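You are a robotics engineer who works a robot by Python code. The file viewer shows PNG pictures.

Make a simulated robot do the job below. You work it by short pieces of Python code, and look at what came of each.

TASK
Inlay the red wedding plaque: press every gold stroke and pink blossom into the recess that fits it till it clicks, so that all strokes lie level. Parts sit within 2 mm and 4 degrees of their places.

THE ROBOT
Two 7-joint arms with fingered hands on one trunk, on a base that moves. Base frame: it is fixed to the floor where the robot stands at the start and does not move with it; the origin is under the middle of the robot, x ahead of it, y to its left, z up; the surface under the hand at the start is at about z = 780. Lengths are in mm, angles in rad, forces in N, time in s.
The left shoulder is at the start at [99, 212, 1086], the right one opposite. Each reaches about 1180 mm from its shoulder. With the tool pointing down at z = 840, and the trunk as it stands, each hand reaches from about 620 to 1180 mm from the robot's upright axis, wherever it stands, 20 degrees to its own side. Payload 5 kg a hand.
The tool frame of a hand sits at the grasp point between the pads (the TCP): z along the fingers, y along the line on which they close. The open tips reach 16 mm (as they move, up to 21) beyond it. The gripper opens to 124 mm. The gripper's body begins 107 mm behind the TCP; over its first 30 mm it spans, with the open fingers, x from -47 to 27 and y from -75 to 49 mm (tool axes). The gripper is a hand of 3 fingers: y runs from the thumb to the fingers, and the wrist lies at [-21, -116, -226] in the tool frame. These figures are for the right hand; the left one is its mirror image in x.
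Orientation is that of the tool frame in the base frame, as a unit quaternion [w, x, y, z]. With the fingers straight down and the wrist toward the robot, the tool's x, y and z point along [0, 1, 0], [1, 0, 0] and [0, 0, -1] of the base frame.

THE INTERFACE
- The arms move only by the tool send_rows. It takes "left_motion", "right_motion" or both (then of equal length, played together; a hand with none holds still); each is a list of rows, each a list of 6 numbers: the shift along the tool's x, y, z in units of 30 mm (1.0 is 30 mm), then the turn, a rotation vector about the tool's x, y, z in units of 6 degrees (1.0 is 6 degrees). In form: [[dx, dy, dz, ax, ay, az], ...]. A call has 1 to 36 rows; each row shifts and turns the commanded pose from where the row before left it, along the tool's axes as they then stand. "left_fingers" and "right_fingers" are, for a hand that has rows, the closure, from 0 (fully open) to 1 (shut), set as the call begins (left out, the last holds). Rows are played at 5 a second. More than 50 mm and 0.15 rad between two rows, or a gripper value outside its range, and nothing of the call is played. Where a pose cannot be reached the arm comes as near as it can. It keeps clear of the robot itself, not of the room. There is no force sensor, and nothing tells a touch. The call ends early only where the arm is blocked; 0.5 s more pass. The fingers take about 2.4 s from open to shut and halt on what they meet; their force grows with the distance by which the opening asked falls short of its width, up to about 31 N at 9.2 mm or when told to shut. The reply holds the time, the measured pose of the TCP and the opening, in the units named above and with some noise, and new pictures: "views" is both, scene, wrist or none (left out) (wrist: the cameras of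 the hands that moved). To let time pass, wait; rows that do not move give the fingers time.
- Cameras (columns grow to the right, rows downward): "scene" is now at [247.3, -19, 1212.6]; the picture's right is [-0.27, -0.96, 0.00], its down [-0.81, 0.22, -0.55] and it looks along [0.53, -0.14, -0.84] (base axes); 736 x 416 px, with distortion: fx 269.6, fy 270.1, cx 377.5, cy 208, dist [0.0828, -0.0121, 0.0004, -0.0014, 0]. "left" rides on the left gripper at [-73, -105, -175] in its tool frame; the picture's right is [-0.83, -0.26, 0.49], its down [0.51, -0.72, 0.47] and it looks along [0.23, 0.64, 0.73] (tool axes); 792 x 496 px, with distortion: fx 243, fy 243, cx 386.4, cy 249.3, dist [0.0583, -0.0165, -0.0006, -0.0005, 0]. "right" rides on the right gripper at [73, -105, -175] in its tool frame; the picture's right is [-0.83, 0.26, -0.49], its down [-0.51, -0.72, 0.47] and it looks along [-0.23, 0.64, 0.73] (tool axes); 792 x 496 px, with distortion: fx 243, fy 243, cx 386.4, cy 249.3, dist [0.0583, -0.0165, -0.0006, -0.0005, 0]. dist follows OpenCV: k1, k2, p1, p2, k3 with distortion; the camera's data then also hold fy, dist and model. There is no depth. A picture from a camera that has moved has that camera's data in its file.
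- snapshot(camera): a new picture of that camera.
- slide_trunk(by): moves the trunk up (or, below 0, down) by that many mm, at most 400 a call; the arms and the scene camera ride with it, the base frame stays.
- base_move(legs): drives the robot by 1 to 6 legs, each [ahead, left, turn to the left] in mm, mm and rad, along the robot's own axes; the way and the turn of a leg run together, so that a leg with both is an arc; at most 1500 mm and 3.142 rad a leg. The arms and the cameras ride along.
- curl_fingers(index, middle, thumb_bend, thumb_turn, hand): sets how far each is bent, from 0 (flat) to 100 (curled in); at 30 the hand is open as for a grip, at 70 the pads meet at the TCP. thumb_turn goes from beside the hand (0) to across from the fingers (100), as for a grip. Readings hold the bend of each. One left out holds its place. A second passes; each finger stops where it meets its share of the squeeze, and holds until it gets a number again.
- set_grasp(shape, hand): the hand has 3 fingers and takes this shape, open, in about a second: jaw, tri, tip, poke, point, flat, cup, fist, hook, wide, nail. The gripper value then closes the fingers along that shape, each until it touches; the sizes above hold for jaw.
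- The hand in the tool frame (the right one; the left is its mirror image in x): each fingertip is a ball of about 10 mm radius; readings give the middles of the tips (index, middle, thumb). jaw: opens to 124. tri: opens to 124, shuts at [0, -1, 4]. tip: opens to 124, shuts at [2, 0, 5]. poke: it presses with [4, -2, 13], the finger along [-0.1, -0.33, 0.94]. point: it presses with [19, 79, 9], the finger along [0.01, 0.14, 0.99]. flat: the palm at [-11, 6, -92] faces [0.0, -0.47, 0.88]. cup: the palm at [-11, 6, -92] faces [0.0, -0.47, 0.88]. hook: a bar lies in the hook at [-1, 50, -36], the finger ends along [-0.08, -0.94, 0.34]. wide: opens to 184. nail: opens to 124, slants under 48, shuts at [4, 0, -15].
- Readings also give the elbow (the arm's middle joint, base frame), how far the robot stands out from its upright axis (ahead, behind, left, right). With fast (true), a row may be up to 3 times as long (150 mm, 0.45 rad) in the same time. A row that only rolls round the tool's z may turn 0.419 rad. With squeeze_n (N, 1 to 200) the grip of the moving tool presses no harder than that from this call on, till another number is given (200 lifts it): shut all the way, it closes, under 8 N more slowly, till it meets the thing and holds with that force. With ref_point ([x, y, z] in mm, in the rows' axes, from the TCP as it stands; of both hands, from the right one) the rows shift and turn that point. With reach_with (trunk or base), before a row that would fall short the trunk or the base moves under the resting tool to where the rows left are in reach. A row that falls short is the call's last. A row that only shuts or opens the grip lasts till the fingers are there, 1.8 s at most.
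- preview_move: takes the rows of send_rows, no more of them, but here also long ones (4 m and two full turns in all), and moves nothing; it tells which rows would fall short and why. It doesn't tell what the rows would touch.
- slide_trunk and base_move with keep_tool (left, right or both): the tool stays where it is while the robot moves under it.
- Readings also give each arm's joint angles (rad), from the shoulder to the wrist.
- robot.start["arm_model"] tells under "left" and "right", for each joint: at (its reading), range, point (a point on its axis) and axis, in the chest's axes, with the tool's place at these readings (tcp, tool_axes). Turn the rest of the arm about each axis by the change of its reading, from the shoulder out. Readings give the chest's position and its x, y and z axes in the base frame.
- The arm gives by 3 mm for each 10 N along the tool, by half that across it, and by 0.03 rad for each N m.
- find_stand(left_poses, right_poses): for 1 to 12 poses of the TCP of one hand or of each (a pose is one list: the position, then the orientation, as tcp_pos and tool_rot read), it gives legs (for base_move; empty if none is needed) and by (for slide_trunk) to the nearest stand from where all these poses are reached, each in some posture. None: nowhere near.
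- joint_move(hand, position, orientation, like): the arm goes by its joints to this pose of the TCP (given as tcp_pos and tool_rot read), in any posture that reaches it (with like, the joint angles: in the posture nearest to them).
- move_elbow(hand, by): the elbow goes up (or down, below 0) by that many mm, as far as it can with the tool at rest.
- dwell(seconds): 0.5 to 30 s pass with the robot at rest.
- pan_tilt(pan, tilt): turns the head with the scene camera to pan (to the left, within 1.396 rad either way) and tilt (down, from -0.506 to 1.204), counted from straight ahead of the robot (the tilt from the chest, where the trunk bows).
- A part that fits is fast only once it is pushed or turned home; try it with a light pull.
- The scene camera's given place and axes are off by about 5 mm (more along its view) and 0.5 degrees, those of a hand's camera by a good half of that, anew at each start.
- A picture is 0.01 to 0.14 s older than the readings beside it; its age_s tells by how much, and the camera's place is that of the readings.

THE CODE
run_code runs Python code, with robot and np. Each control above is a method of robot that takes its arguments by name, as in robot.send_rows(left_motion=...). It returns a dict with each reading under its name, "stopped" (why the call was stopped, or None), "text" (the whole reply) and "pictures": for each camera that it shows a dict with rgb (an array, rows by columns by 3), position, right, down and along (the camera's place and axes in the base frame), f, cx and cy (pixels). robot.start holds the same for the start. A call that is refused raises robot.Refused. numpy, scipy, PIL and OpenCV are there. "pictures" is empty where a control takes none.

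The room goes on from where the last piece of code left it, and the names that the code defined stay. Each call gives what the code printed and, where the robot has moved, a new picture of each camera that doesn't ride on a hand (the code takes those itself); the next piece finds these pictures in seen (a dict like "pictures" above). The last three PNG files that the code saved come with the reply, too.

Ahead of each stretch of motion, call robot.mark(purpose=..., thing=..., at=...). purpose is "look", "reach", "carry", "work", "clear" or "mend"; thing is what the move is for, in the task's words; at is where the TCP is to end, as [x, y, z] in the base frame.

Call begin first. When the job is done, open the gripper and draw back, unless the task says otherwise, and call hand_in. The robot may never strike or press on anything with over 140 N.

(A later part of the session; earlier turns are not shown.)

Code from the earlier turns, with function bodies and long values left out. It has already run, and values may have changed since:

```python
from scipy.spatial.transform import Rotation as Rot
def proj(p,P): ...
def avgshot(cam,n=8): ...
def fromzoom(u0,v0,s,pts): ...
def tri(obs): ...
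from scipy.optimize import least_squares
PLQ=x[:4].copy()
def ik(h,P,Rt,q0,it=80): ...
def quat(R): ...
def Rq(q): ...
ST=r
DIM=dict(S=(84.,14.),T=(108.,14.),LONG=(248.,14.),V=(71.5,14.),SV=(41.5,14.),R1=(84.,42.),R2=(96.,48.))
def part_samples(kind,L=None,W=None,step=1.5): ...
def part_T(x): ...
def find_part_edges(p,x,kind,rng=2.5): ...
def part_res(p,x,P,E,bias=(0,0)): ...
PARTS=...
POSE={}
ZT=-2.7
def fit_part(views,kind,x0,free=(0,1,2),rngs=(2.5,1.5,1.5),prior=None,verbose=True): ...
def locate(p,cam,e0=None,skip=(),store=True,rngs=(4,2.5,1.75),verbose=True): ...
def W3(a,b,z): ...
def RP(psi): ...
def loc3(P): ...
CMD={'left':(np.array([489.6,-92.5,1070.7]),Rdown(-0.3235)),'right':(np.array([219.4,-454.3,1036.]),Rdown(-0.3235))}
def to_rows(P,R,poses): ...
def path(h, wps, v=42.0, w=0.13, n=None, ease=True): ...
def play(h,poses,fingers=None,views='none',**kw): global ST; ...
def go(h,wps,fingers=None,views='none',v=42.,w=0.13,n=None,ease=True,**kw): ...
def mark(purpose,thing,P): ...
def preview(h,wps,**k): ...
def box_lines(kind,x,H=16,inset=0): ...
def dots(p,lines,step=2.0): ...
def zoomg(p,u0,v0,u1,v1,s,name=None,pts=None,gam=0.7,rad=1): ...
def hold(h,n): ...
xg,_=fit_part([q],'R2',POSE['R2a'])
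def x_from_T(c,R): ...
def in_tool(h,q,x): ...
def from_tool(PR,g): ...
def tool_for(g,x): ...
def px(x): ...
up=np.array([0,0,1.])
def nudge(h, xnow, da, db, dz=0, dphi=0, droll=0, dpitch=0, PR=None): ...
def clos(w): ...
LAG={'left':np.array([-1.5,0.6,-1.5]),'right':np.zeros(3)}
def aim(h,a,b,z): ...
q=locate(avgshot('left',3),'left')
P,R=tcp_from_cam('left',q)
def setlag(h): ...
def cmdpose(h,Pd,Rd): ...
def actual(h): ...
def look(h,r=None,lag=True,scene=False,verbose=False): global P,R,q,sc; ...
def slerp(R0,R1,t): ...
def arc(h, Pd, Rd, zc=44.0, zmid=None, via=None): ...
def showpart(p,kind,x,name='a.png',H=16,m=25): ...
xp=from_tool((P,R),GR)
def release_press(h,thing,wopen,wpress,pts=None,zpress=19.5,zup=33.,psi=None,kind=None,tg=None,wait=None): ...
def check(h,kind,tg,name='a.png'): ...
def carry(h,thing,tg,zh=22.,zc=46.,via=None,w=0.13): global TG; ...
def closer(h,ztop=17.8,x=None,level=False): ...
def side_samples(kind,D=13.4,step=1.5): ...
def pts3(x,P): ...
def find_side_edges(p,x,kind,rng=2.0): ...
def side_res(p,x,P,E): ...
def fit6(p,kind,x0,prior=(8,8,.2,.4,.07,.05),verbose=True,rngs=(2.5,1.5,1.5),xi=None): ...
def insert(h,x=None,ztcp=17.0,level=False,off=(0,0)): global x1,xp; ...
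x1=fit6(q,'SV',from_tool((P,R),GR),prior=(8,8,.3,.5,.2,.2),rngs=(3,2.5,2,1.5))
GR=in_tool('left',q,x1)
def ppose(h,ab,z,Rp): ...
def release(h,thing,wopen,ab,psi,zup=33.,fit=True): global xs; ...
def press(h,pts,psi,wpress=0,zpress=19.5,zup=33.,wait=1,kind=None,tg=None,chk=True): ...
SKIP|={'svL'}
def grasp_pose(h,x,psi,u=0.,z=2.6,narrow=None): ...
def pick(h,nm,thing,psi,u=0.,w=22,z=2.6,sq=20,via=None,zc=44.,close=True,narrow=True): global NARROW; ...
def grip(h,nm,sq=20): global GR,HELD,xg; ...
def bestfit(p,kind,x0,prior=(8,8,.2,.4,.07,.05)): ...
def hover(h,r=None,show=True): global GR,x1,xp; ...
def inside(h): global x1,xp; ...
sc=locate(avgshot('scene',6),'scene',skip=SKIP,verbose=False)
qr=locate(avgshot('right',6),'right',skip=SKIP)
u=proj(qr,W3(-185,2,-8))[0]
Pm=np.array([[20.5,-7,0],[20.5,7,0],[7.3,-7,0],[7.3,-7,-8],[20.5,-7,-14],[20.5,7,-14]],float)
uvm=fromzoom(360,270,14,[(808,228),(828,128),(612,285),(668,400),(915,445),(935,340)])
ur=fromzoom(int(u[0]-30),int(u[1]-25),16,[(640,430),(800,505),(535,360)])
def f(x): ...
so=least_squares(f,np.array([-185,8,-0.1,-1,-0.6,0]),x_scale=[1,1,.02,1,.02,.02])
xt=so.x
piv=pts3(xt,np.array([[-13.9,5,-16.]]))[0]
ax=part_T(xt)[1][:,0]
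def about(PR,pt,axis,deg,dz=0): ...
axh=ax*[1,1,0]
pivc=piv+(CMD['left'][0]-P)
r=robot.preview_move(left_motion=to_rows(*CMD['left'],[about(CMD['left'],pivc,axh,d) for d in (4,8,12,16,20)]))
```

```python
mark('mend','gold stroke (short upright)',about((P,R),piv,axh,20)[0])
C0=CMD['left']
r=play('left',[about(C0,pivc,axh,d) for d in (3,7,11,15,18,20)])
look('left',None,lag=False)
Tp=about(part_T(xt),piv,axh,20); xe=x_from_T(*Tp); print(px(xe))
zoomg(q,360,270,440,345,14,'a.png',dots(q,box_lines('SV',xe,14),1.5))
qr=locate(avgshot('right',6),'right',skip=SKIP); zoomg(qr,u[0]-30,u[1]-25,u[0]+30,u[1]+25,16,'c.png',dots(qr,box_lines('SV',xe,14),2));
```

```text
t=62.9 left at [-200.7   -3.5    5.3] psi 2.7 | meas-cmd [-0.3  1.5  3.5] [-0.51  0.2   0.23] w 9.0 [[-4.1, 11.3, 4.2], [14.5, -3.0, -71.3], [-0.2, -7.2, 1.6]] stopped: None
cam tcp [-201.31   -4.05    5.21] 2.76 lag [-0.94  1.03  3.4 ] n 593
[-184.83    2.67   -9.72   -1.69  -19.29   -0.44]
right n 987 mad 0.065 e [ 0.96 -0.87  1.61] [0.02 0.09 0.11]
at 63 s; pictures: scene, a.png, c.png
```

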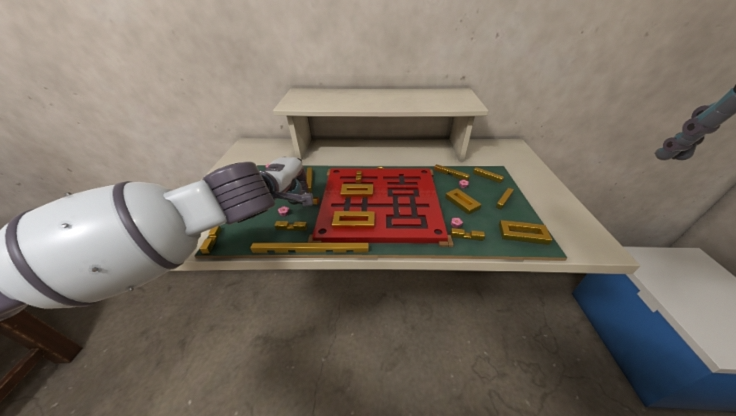

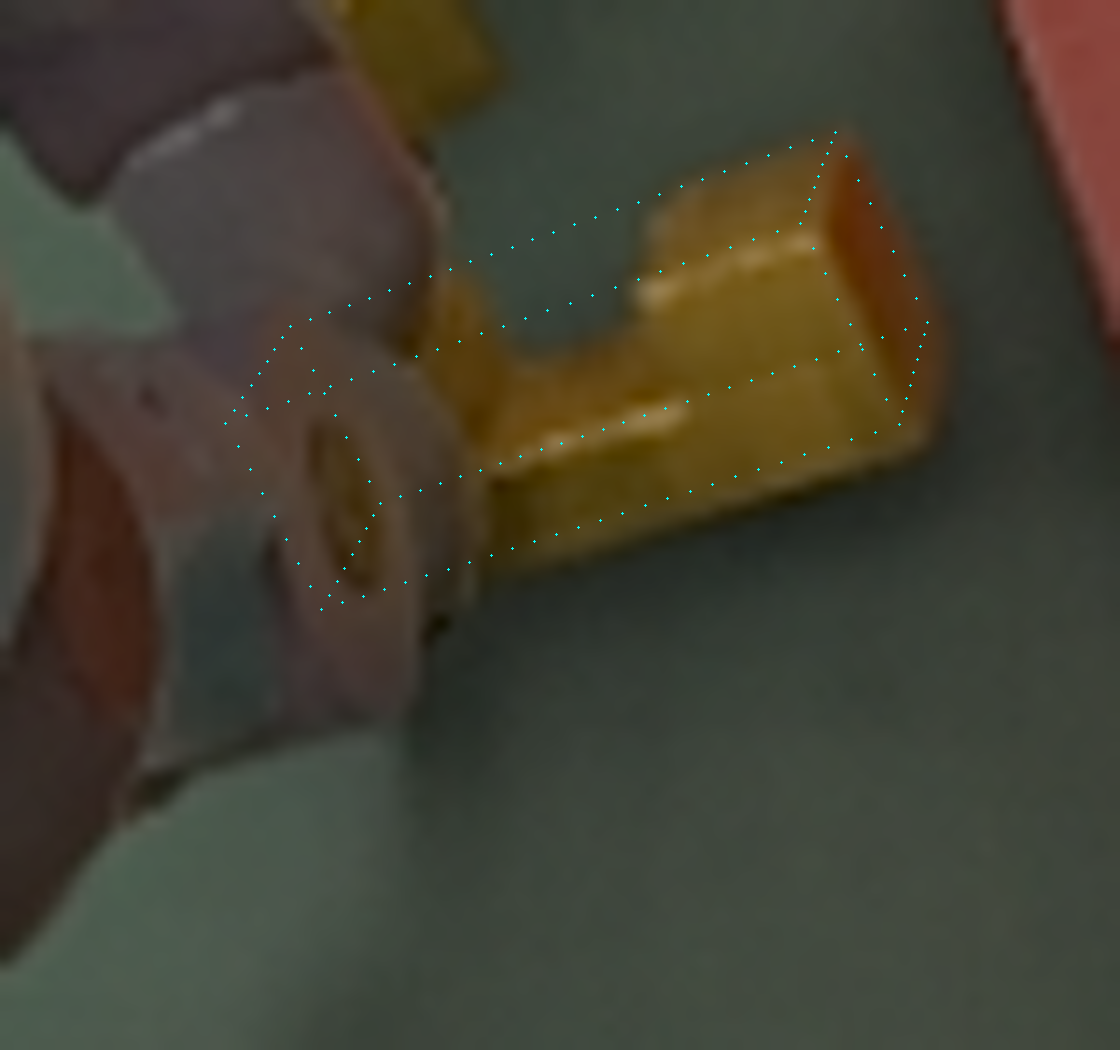

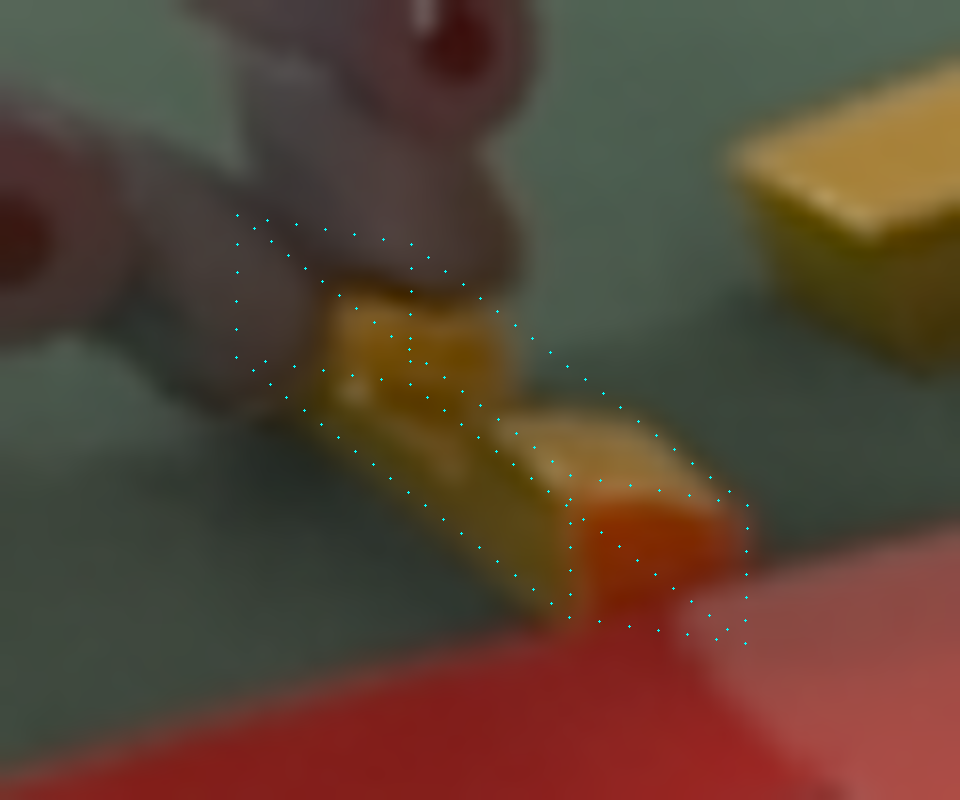

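```python
C0=CMD['left']
r=play('left',[(C0[0]+4.5*up,C0[1])])
C1=CMD['left']
LAG['left']=np.array([-1.2,1.2,0.0])
xe2=np.array([-185,-1.5,np.radians(-9.7),ZT,0,0]); NARROW=True
def grasp_pose(h,x,psi,u=0.,z=0.6,narrow=None):
    narrow=NARROW if narrow is None else narrow
    Rg=RP(psi)@Rot.from_rotvec([np.radians(-1.5 if narrow else 0),0,0]).as_matrix(); a=x[0]+u*np.cos(x[2]); b=x[1]+u*np.sin(x[2])
    sx=-1 if h=='left' else 1
    m=np.array([1.4*sx,-2.0,0]) if narrow else np.array([0.4*sx,-1.0,0])
    return W3(a,b,z)-RP(psi)@m,Rg
A=cmdpose('left',*grasp_pose('left',xe2,-9.7,-13.7,z=20))
r=go('left',[(C1[0]+2*up,C1[1]),(C1[0]+12*up,slerp(C1[1],A[1],.25)),A],fingers=clos(24))
look('left',r)
xn=bestfit(q,'SV',xe2,prior=(8,8,.3,.3,.05,.03)); showpart(q,'SV',xn,H=13.4)
```

```text
t=63.6 left at [-201.2   -3.7    7.9] psi 2.6 | meas-cmd [-0.8  1.4  1.6] [-0.34  0.14  0.38] w 8.8 [[-4.1, 11.3, 4.2], [13.0, -2.1, -71.1], [-0.2, -7.2, 1.6]] stopped: None
t=65.1 left at [-198.9    3.4   21.4] psi -10.1 | meas-cmd [-0.6  1.6  1.4] [-0.06  0.32  0.38] w 23.0 [[-1.8, 22.3, 4.7], [12.6, -4.5, -58.8], [-0.3, -22.4, 4.3]] stopped: None
cam tcp [-199.29    3.66   20.62] -9.92 lag [-0.95  1.84  0.62] n 836
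fit6 SV [-188.59   -2.13   -6.12   -2.66   -0.1     0.85] 36 11 mad 0.08 bias [ 0.01 -0.17] foot [-188.8    -2.13]
at 65 s; pictures: scene, a.png
```

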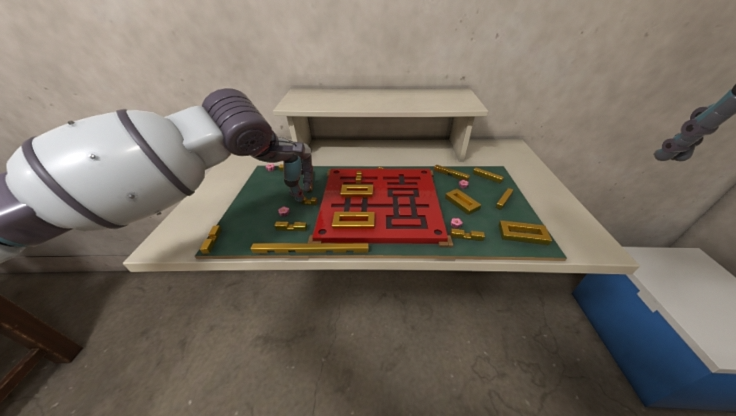

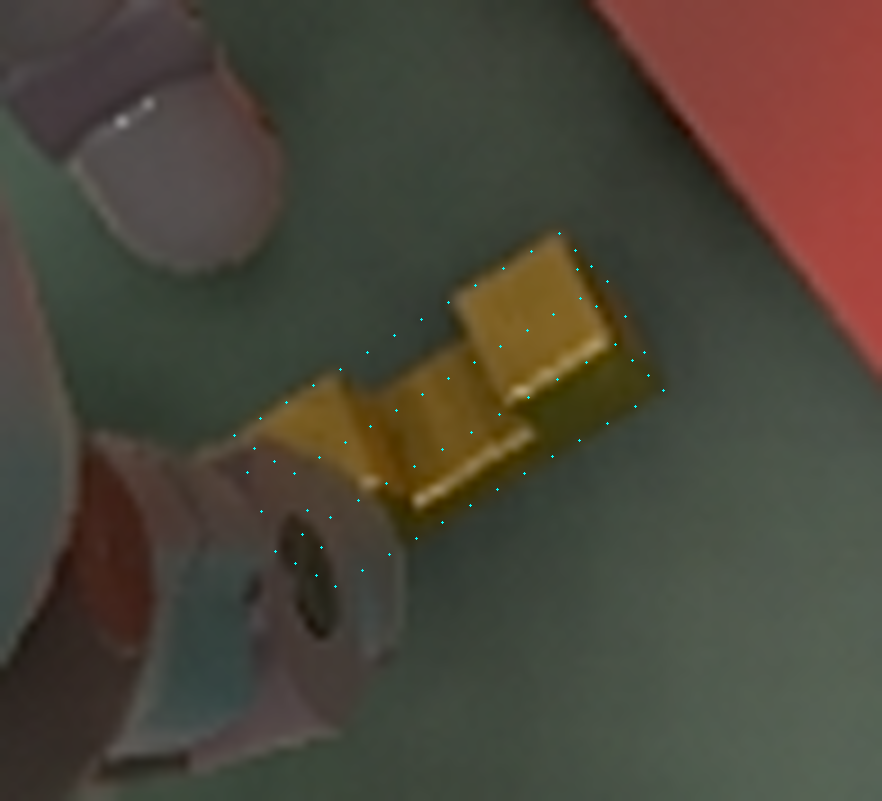

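```python
POSE['SV1'],_=fit_part([q],'SV',np.r_[xn[:3],ZT])
def trim(h,nm,psi,u,z=0.4,tol=(2.2,1.3,1.0)):
    # one small correction before closing, if the hand stands off its grasp pose
    kind=PARTS[nm][0]; Pd,Rd=grasp_pose(h,POSE[nm],psi,u,z); err=R.T@(P-Pd); print('grasp error (tool axes)',np.round(err,1))
    if np.any(abs(err)>np.array(tol)):
        r=play(h,[cmdpose(h,Pd,Rd)]); look(h,r); err=R.T@(P-Pd); print('after trim',np.round(err,1))
    return np.all(abs(err)<np.array(tol)*1.4)
def pick(h,nm,thing,psi,u=0.,w=22,z=0.4,sq=20,via=None,zc=44.,close=True,narrow=True,direct=False,tol=(2.2,1.3,1.0),purpose='reach'):
    global NARROW
    NARROW=narrow
    kind=PARTS[nm][0]; x=POSE[nm]; Pd,Rd=grasp_pose(h,x,psi,u,z)
    mark(purpose,thing,Pd); Pc_,Rc_=cmdpose(h,Pd,Rd)
    poses=path(h,[(Pc_+1.5*up,Rc_)],n=2) if direct else path(h,arc(h,Pc_+1.5*up,Rc_,zc=zc,via=via))
    r=play(h,poses+[(Pc_,Rc_)],fingers=None if direct else clos(w))
    if r['stopped']: raise RuntimeError('stopped')
    look(h,r)
    if PARTS[nm][0]!='B': POSE[nm],_=fit_part([q],kind,POSE[nm])
    ok=trim(h,nm,psi,u,z,tol)
    if not close or not ok: showpart(q,kind,POSE[nm]); print('NOT CLOSED'); return False
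    grip(h,nm,sq); return True
ok=pick('left','SV1','gold stroke (short upright)',np.degrees(POSE['SV1'][2]),u=-13.7,direct=True,sq=12,purpose='mend')
```

```text
SV [-188.59   -2.02   -6.53   -2.7     0.      0.  ] [37] mad 0.05 bias [-0.01 -0.06]
t=66.1 left at [-202.4    1.4    1.2] psi -6.7 | meas-cmd [-0.   1.5  1.4] [-0.13  0.42  0.43] w 23.4 [[-1.8, 22.3, 4.7], [12.9, -4.8, -57.0], [0.6, -22.9, 4.2]] stopped: None
cam tcp [-203.15    1.6     0.07] -6.59 lag [-0.72  1.76  0.28] n 743
SV [-188.42   -2.13   -6.21   -2.7     0.      0.  ] [46] mad 0.12 bias [ 0.01 -0.02]
grasp error (tool axes) [-0.   0.1  0.3]
t=67.9 left at [-202.4    1.4    1.2] psi -6.7 | meas-cmd [-0.   1.5  1.4] [-0.13  0.42  0.43] w 8.3 [[-3.7, 13.7, 5.6], [12.2, -5.5, -66.9], [0.8, -14.7, 2.7]] stopped: None
cam tcp [-203.07    1.57    0.14] -6.6 lag [-0.64  1.73  0.35] n 745
fit6 SV [-188.94   -3.    -12.81   -2.64   -2.25    0.2 ] 29 17 mad 0.11 bias [ 0.02 -0.13] foot [-189.11   -3.52]
in tool [-14.56  -2.99   2.68]
at 68 s; pictures: scene, a.png
```

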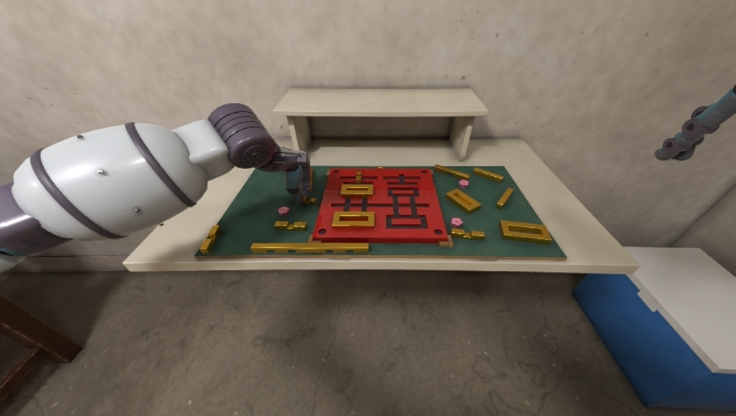

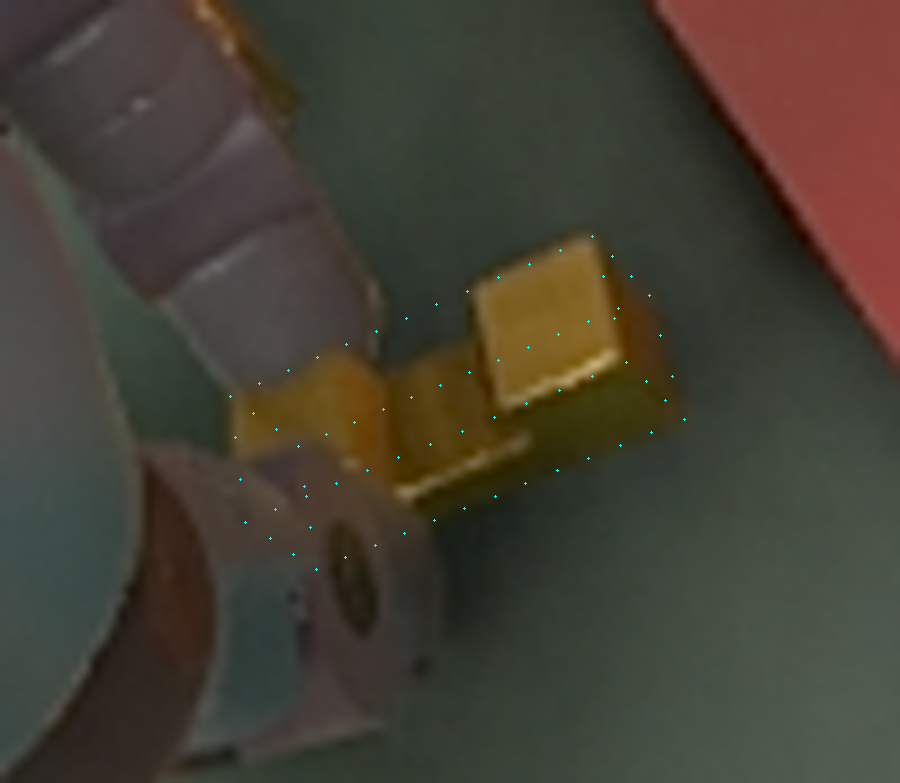

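```python
carry('left','gold stroke (short upright)',(62,94,-90),zh=21)
closer('left',17.5,level=True)
```

```text
t=71.6 left at [ 64.8 108.1  22.9] psi -83.6 | meas-cmd [ 1.   1.  -0.6] [0.04 0.58 0.14] w 9.6 [[-3.7, 13.7, 5.6], [12.3, -2.7, -71.4], [-1.3, -14.6, 2.9]] stopped: None
cam tcp [ 63.8  107.35  22.31] -83.54 lag [-0.05  0.29 -1.11] n 699
pred  [ 62.64  92.56 -89.75  19.51  -0.35   0.13]
fit6 SV [ 64.08  91.43 -83.72  19.58  -1.91   0.51] 38 16 mad 0.09 bias [ 0.02 -0.13] foot [63.61 91.5 ]
error a,b,phi [ 2.08 -2.57  6.28]
t=72.2 left at [ 62.9 109.9  19.7] psi -89.8 | meas-cmd [-0.6  0.3 -1.6] [0.05 0.32 0.12] w 9.6 [[-3.7, 13.7, 5.6], [12.3, -2.7, -71.4], [-1.3, -14.6, 2.9]] stopped: None
cam tcp [ 63.08 109.64  19.65] -89.9 lag [-0.34  0.04 -1.6 ] n 713
pred  [ 61.67  93.74 -90.14  17.09  -0.01  -0.26]
fit6 SV [ 61.17  94.02 -91.18  17.09  -0.6   -0.16] 41 15 mad 0.11 bias [-0.01 -0.14] foot [61.03 93.98]
error a,b,phi [-0.83  0.02 -1.18]
at 72 s; pictures: scene, a.png
```

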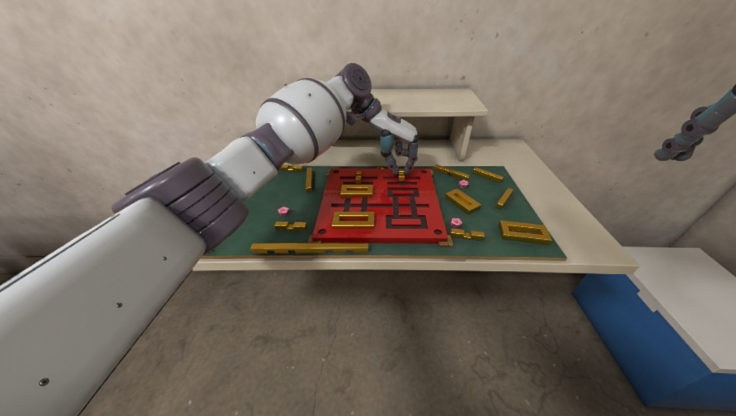

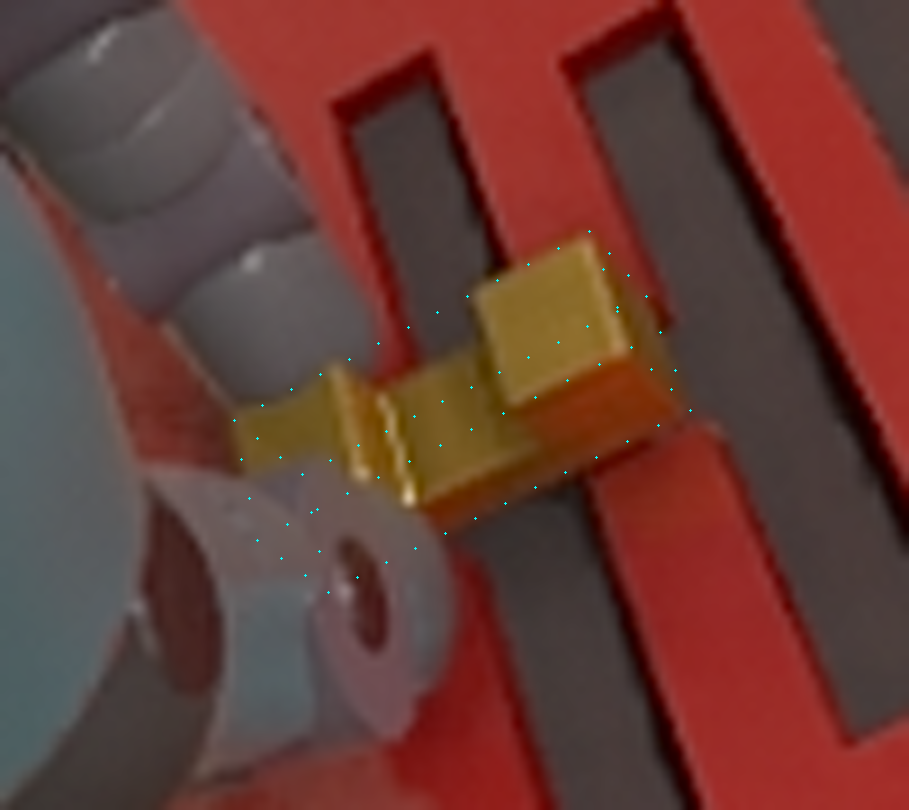

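```python
insert('left',ztcp=17.3,off=(0.1,0.0))
```

```text
t=72.9 left at [ 64.6 109.1  18.8] psi -88.8 | meas-cmd [ 0.6 -0.5 -0.1] [0.18 0.24 0.24] w 9.6 [[-3.7, 13.7, 5.6], [12.3, -2.7, -71.4], [-0.5, -15.3, 2.4]] stopped: None
cam tcp [ 63.52 109.65  18.84] -88.82 lag [-0.51  0.04 -0.05] n 704
pred  [ 61.9   94.   -90.1   16.28  -0.69  -0.14]
fit6 SV [ 61.75  94.09 -90.3   16.33  -0.42  -0.18] 41 16 mad 0.11 bias [ 0.   -0.15] foot [61.64 94.05]
at 73 s; pictures: scene, a.png
```

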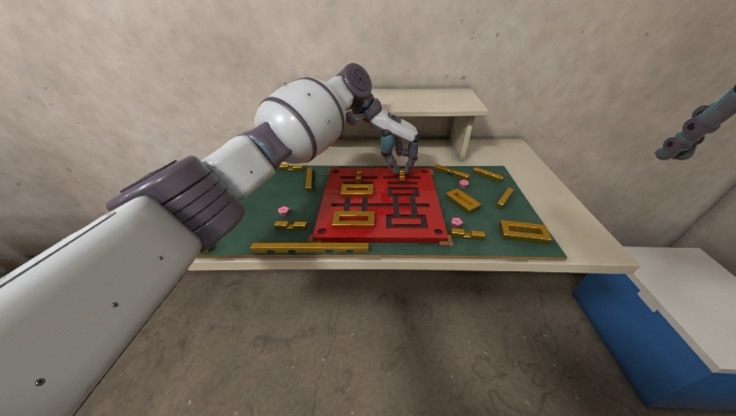

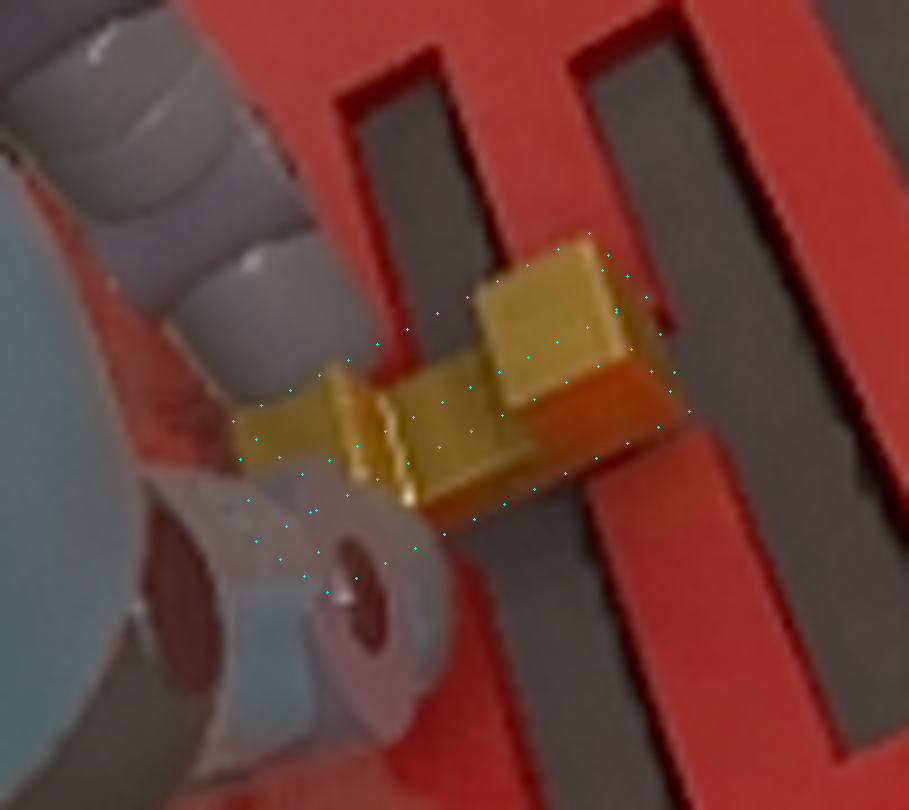

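```python
r=play('left',[nudge('left',x1,0.25,0,-2.0,0,PR=(P,R))])
inside('left')
```

```text
t=73.2 left at [ 64.8 110.2  18.4] psi -88.8 | meas-cmd [0.5 0.6 1.5] [0.18 0.24 0.24] w 9.6 [[-3.7, 13.7, 5.6], [12.3, -2.7, -71.4], [-0.5, -15.3, 2.4]] stopped: None
cam tcp [ 63.67 109.7   18.22] -88.82 lag [-0.61  0.08  1.32] n 704
pred  [ 62.05  94.05 -90.1   15.65  -0.67  -0.14]
fit6 SV [ 61.97  94.12 -90.31  15.68  -0.56  -0.31] 41 18 mad 0.1 bias [-0.01 -0.14] foot [61.83 94.04]
at 73 s; pictures: scene, a.png
```

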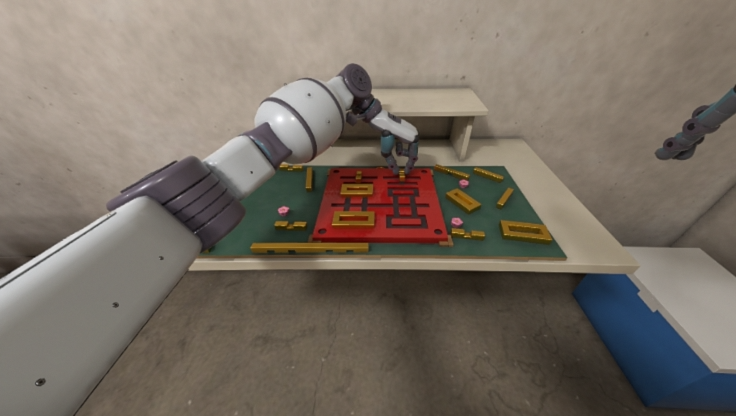

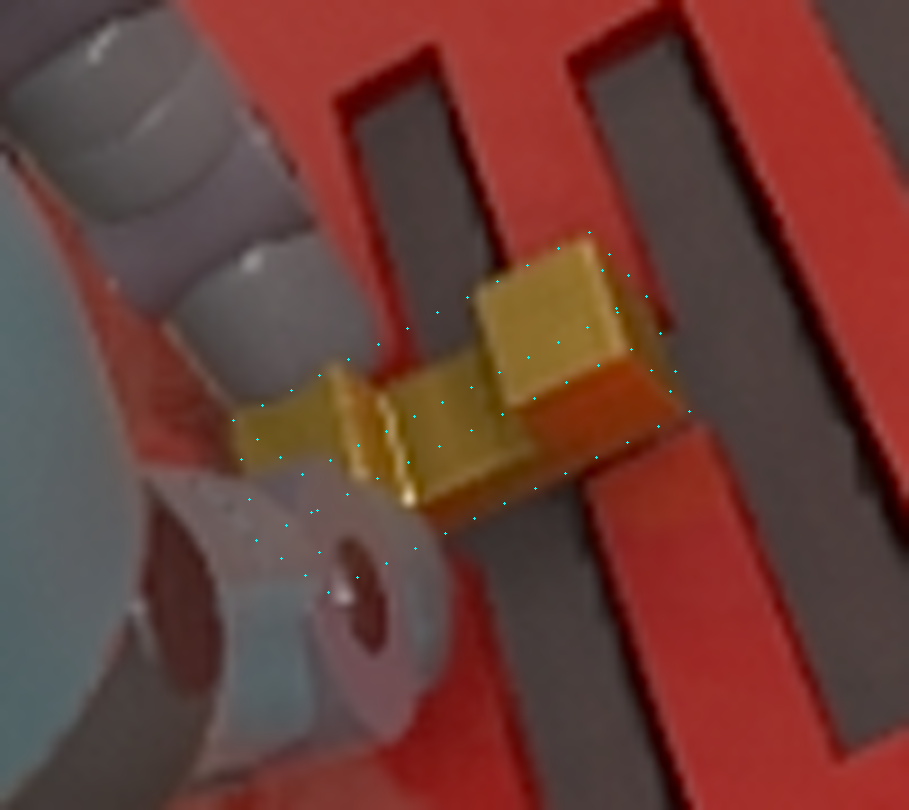

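```python
LAG['left']=np.array([-0.5,0.0,-0.6])
release('left','gold stroke (short upright)',20,(62,107),-90)
```

```text
t=75.5 left at [ 62.2 110.1  33.4] psi -89.8 | meas-cmd [-0.3  0.1 -0.2] [ 0.24  0.28 -0.07] w 20.8 [[-1.8, 19.9, 5.2], [11.8, -4.2, -60.6], [-0.2, -21.4, 3.5]] stopped: None
cam tcp [ 61.51 110.12  33.18] -89.79 lag [-0.99  0.12 -0.42] n 725
SV [ 62.    94.   -90.    11.12   0.     3.13] [15] mad 0.16 bias [-0.   -0.05]
SV [ 61.98  94.22 -83.44  11.6    0.     0.  ] [13] mad 0.22 bias [-0.01 -0.03]
at 76 s; pictures: scene, a.png
```

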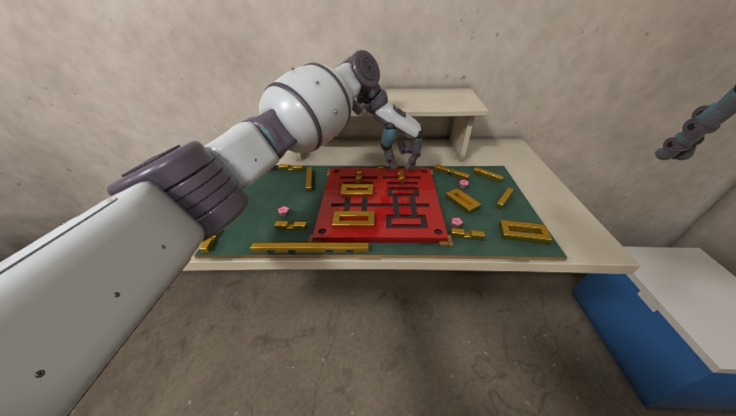

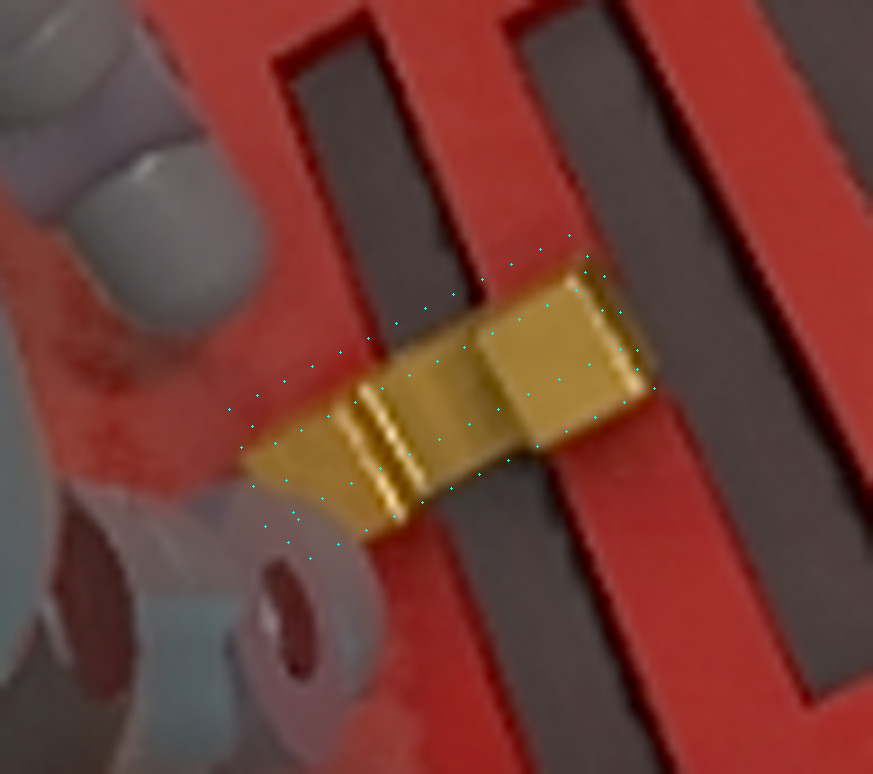

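```python
for roll in (20,28,35):
    for z in (13,15):
        xx=fit6(q,'SV',np.array([56.5+ (z-13)*-0.6,94,-np.pi/2,z,np.radians(roll),0]),prior=(8,8,.2,3,.3,.1),rngs=(3,2.5,2,1.5))
sc=locate(avgshot('scene',6),'scene',skip=SKIP,verbose=False); qr=locate(avgshot('right',6),'right',skip=SKIP)
x2,_=fit_part([q,sc,qr],'SV',xx,free=range(6),prior=[8,8,.2,3,.3,.1])
zoomg(q,365,285,440,345,14,'a.png',dots(q,box_lines('SV',xx,14),1.5))
zoomg(sc,382,158,422,193,24,'b.png',dots(sc,box_lines('SV',xx,14),3))
u=proj(qr,W3(62,94,8))[0]; zoomg(qr,u[0]-25,u[1]-22,u[0]+25,u[1]+22,18,'c.png',dots(qr,box_lines('SV',xx,14),3));
```

```text
fit6 SV [ 57.11  93.79 -90.09   9.79  43.26   1.66] 41 0 mad 0.09 bias [-0.02 -0.24] foot [66.7  94.15]
fit6 SV [ 57.02  93.75 -90.11   9.96  43.39   1.48] 41 0 mad 0.09 bias [-0.02 -0.24] foot [66.64 94.06]
fit6 SV [ 57.1   93.79 -90.09   9.8   43.31   1.65] 41 0 mad 0.09 bias [-0.01 -0.24] foot [66.7  94.14]
fit6 SV [ 57.02  93.74 -90.11   9.97  43.44   1.47] 41 0 mad 0.09 bias [-0.02 -0.24] foot [66.64 94.05]
fit6 SV [ 57.08  93.78 -90.1    9.84  43.43   1.62] 41 0 mad 0.09 bias [-0.01 -0.24] foot [66.71 94.12]
fit6 SV [ 57.    93.73 -90.12  10.01  43.56   1.44] 41 0 mad 0.09 bias [-0.01 -0.24] foot [66.64 94.03]
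right n 954 mad 0.065 e [ 0.72 -0.54  1.66] [0.04 0.11 0.13]
SV [ 57.56  94.03 -89.27   9.2   30.15   1.37] [42, 38, 19] mad 0.3 bias [-0.   -0.11]
at 76 s; pictures: a.png, b.png, c.png
```

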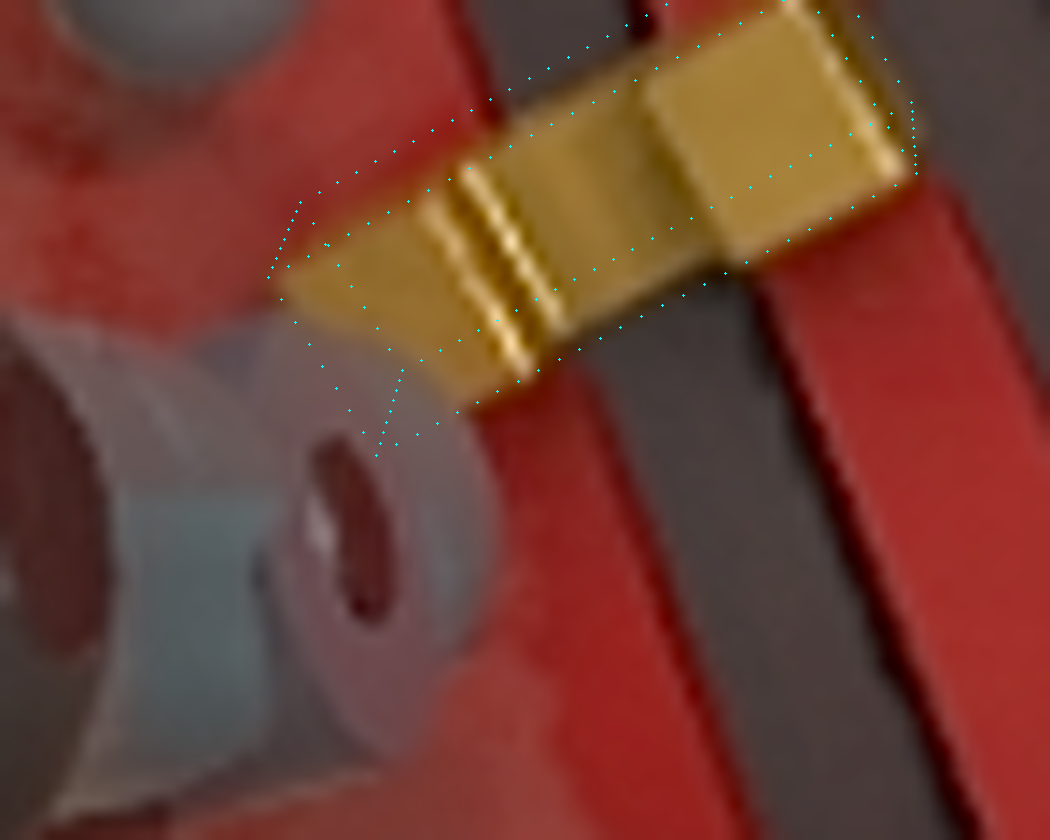

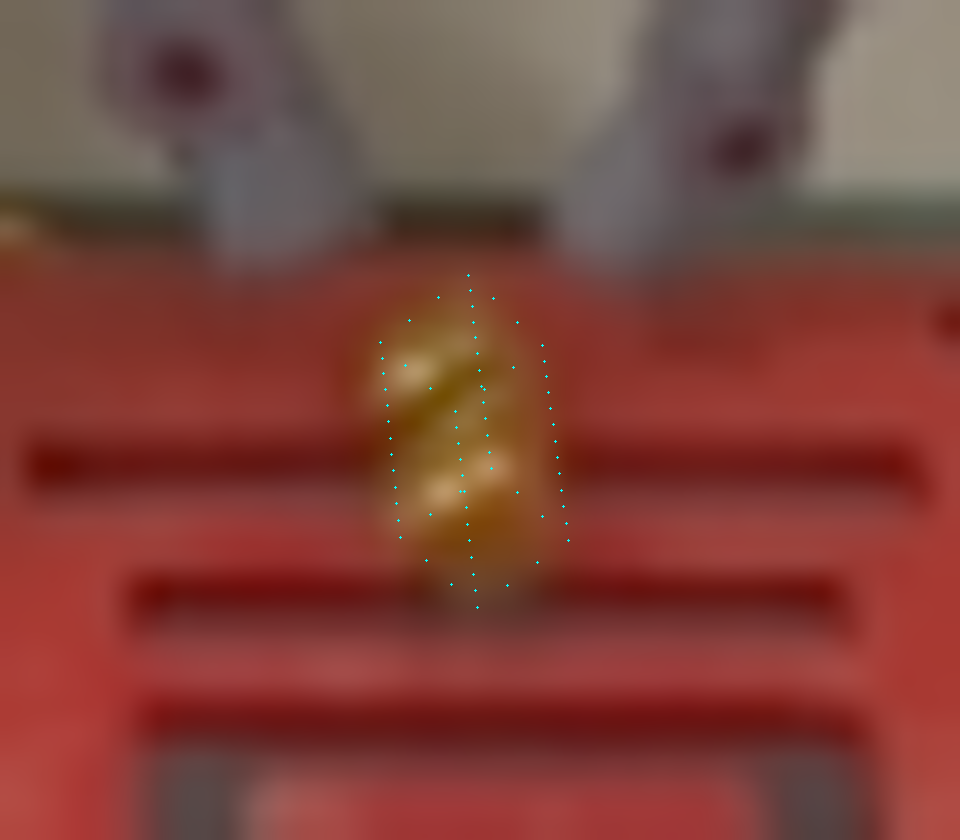

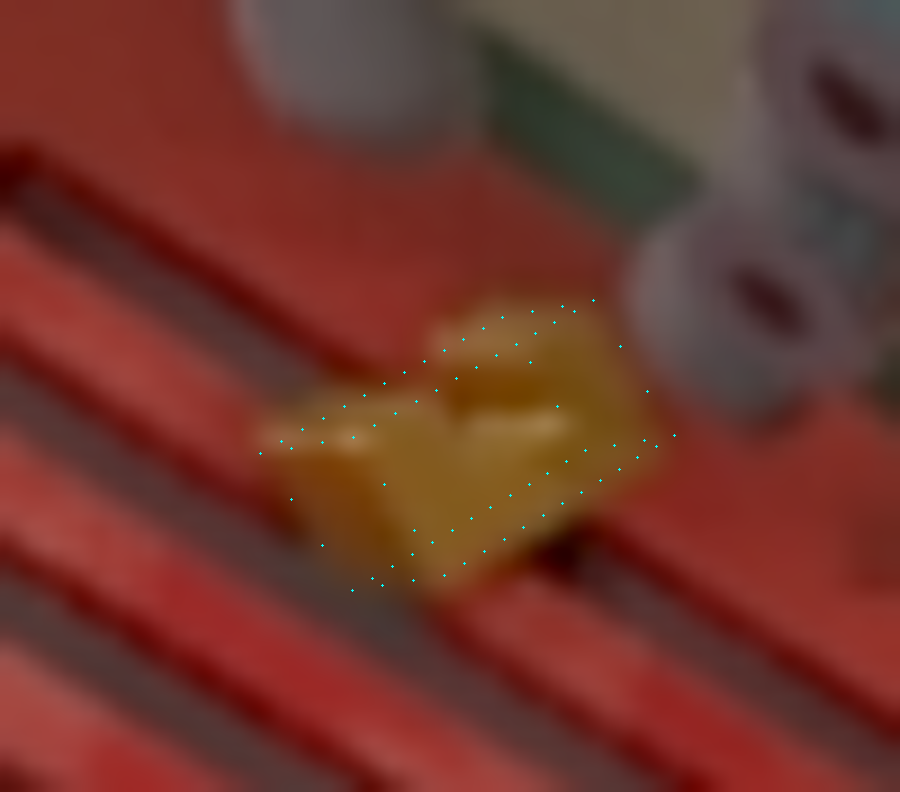

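```python
xt=fit6(q,'SV',np.array([56.6,93.8,-np.pi/2,10.3,np.radians(35),0]),prior=(8,8,.2,.3,.01,.05))
eb=W3(0,1,0)-W3(0,0,0); ea=W3(1,0,0)-W3(0,0,0)
Rl=Rot.from_rotvec(-eb*np.radians(33)).as_matrix()@RP(0); print('tool z in plaque axes',np.round([Rl[:,2]@ea,Rl[:,2]@eb,Rl[2,2]],2))
BALL=np.array([-0.4,-1.0,8.0])
Pg=W3(62,93.8,9.8)-Rl@BALL; print(loc3(Pg))
Pc_,Rc_=cmdpose('left',Pg,Rl); P0,R0=CMD['left']
wps=[(P0+10*up,slerp(R0,Rc_,.12)),(Pc_+30*up,slerp(R0,Rc_,.9)),(Pc_+18*up,Rc_)]
preview('left',wps+[(Pc_,Rc_)])
qq,err,mg,pts=ik('left',Rq(quat(np.array(ST['chest axes']).T)).T@(Pg-np.array(ST['chest position'])),np.array(ST['chest axes'])@Rl,ST['left_joint angles']); print(np.round(qq,2),err,mg,[np.round(loc3(np.array(ST['chest position'])+np.array(ST['chest axes']).T@p_)) for p_ in pts[3:]])
```

```text
fit6 SV [ 56.91  93.64 -90.09  10.28  35.04   0.32] 43 0 mad 0.1 bias [-0.18 -0.25] foot [64.95 93.7 ]
tool z in plaque axes [ 0.54 -0.   -0.84]
[57.30741949 94.8        16.29150893]
every row is in reach
left fingertips at the last pose, as now bent (base frame): [[688.0, -231.0, 820.0], [680.0, -178.0, 867.0], [650.0, -215.0, 821.0]]
[ 1.78  0.48 -1.11  1.52  0.93 -0.99  1.15] 2.466236111769642e-13 0.883620538674086 [array([-405., -315.,  111.]), array([-314., -202.,  129.]), array([-83., -21., 194.]), array([-60.,  12., 157.])]
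at 76 s; pictures: scene
```

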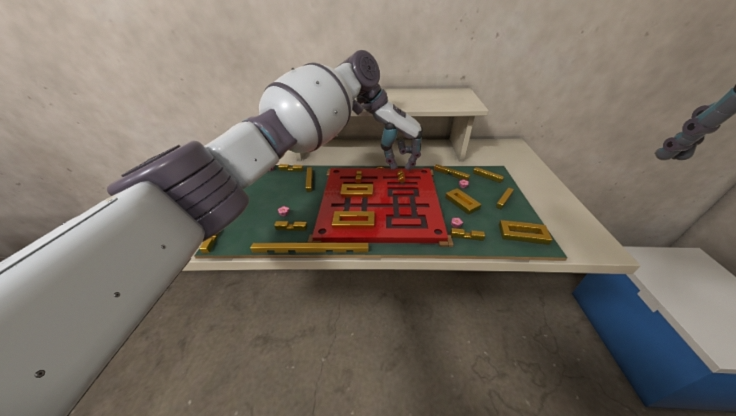

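```python
mark('mend','gold stroke (short upright)',Pg)
r=go('left',wps,fingers=clos(48))
look('left',r)
tips=np.array(r['left_fingertips'])@R.T+P
zoomg(q,330,230,450,350,8,'a.png',dots(q,box_lines('SV',xt,14),2))
qr=locate(avgshot('right',4),'right',skip=SKIP,verbose=False); zoomg(qr,u[0]-45,u[1]-50,u[0]+45,u[1]+25,11,'c.png',dots(qr,box_lines('SV',xt,14),3))
sc=locate(avgshot('scene',4),'scene',skip=SKIP,verbose=False); zoomg(sc,360,140,430,200,14,'b.png');
```

```text
t=79.2 left at [58.8 95.1 34.9] psi -0.1 | meas-cmd [0.5 0.4 0.2] [ 0.04 -0.02  0.22] w 44.7 [[0.5, 33.4, 5.3], [12.3, -4.0, -57.2], [-0.1, -34.3, 4.1]] stopped: None
cam tcp [56.51 96.56 34.01] 0.06 lag [-1.79  1.87 -0.71] n 365
at 79 s; pictures: scene, a.png, c.png, b.png
```

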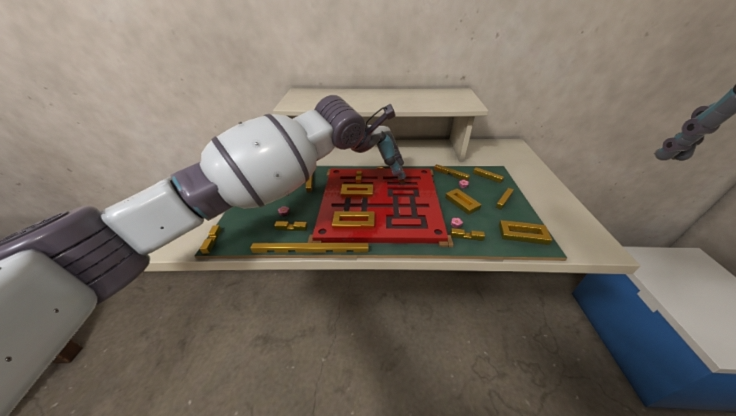

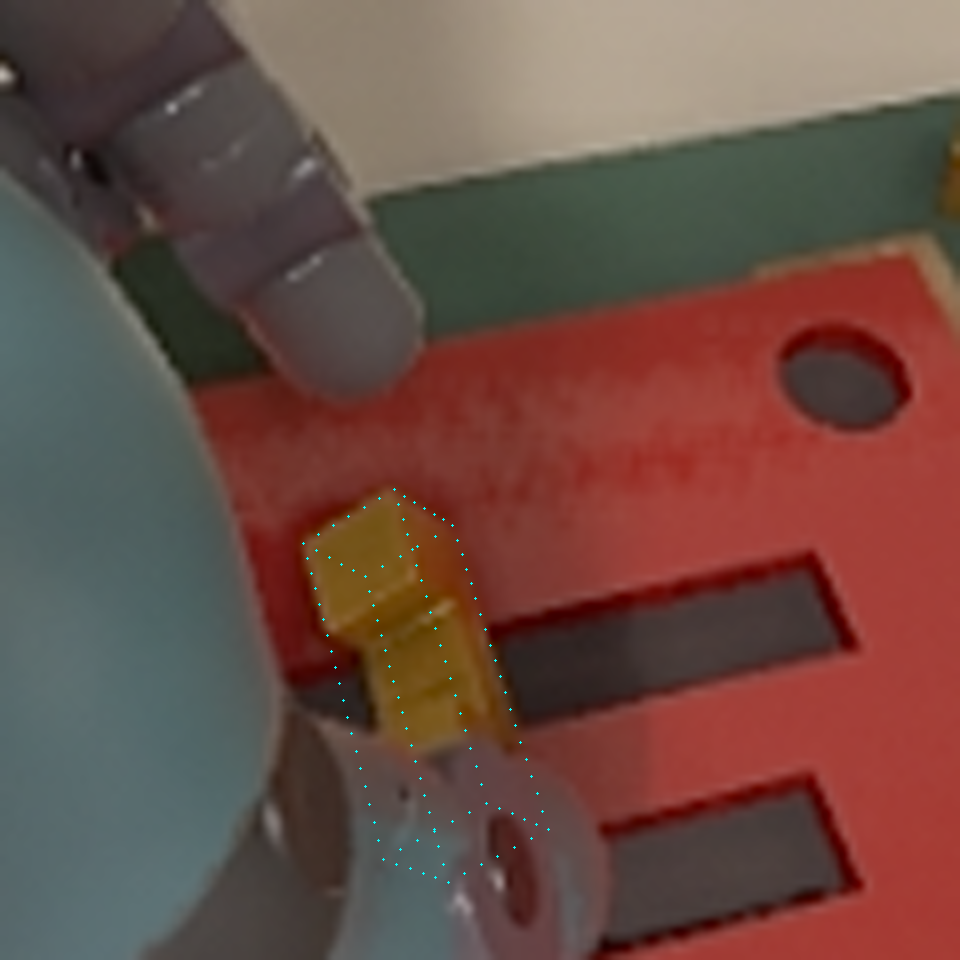

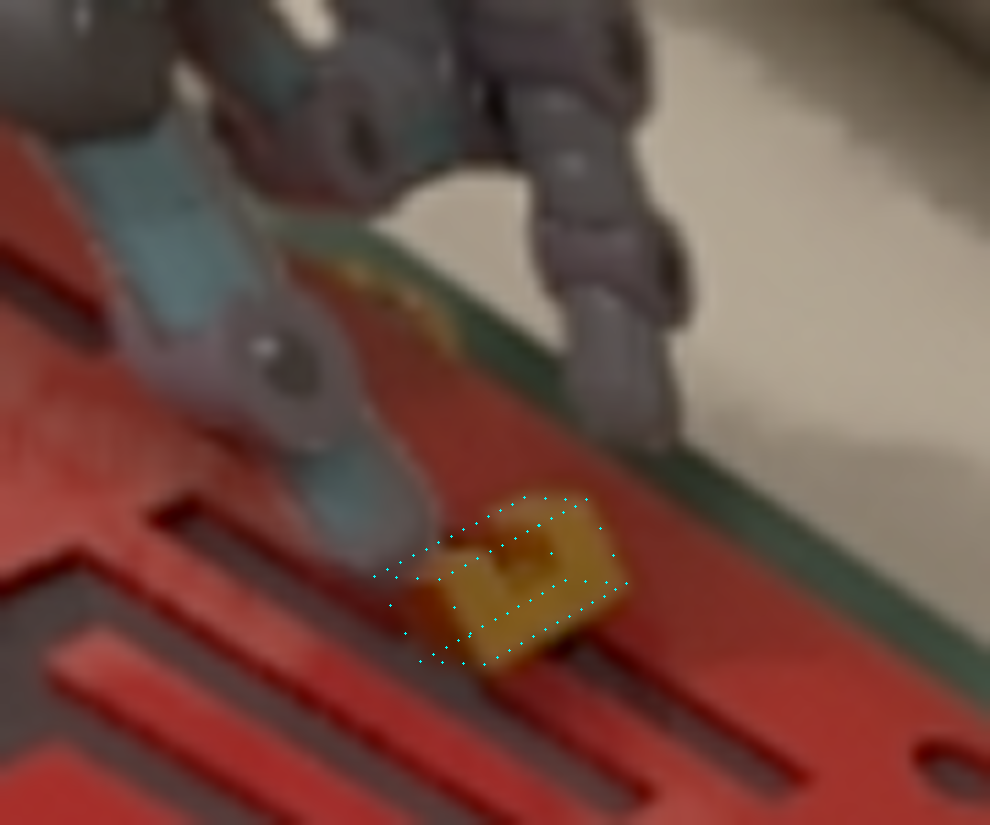

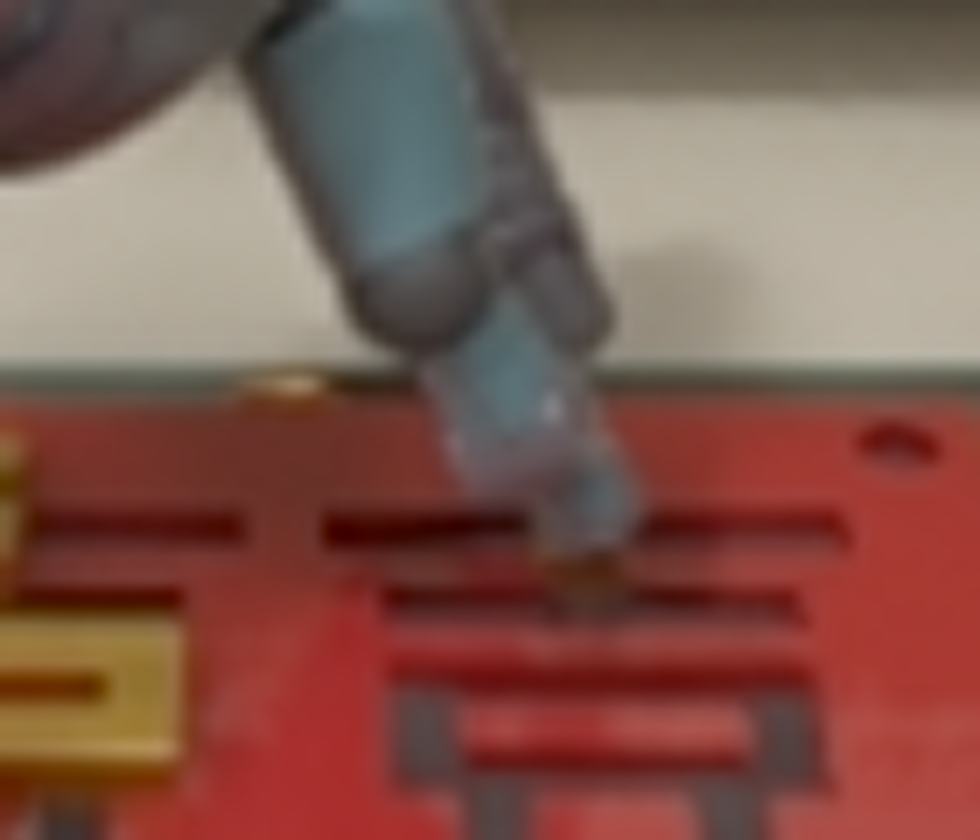

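```python
o=(int(u[0]-45),int(u[1]-50))
Xi,ri=tri([(q,fromzoom(330,230,8,[(345,316)])[0]),(qr,fromzoom(*o,11,[(620,397)])[0])])
Xt,rt=tri([(sc,fromzoom(360,140,14,[(587,505)])[0]),(qr,fromzoom(*o,11,[(378,518)])[0])])
print('index',np.round(R.T@(Xi-P),1),ri,'thumb',np.round(R.T@(Xt-P),1),rt, np.round(loc3(Xi),1),np.round(loc3(Xt),1))
print(10.2/243*np.linalg.norm(Xi-q['position']))
```

```text
index [ 0.6 33.1  6.9] [array([-0.34,  1.4 ]), array([ 0.59, -0.35])] thumb [  1.6 -33.8   7.2] [array([-0.04, -0.17]), array([-0.03,  0.27])] [ 59.7 129.7  28.1] [59.2 62.8 26.8]
10.089599790543481
at 79 s; pictures: none, as the robot has not moved
```

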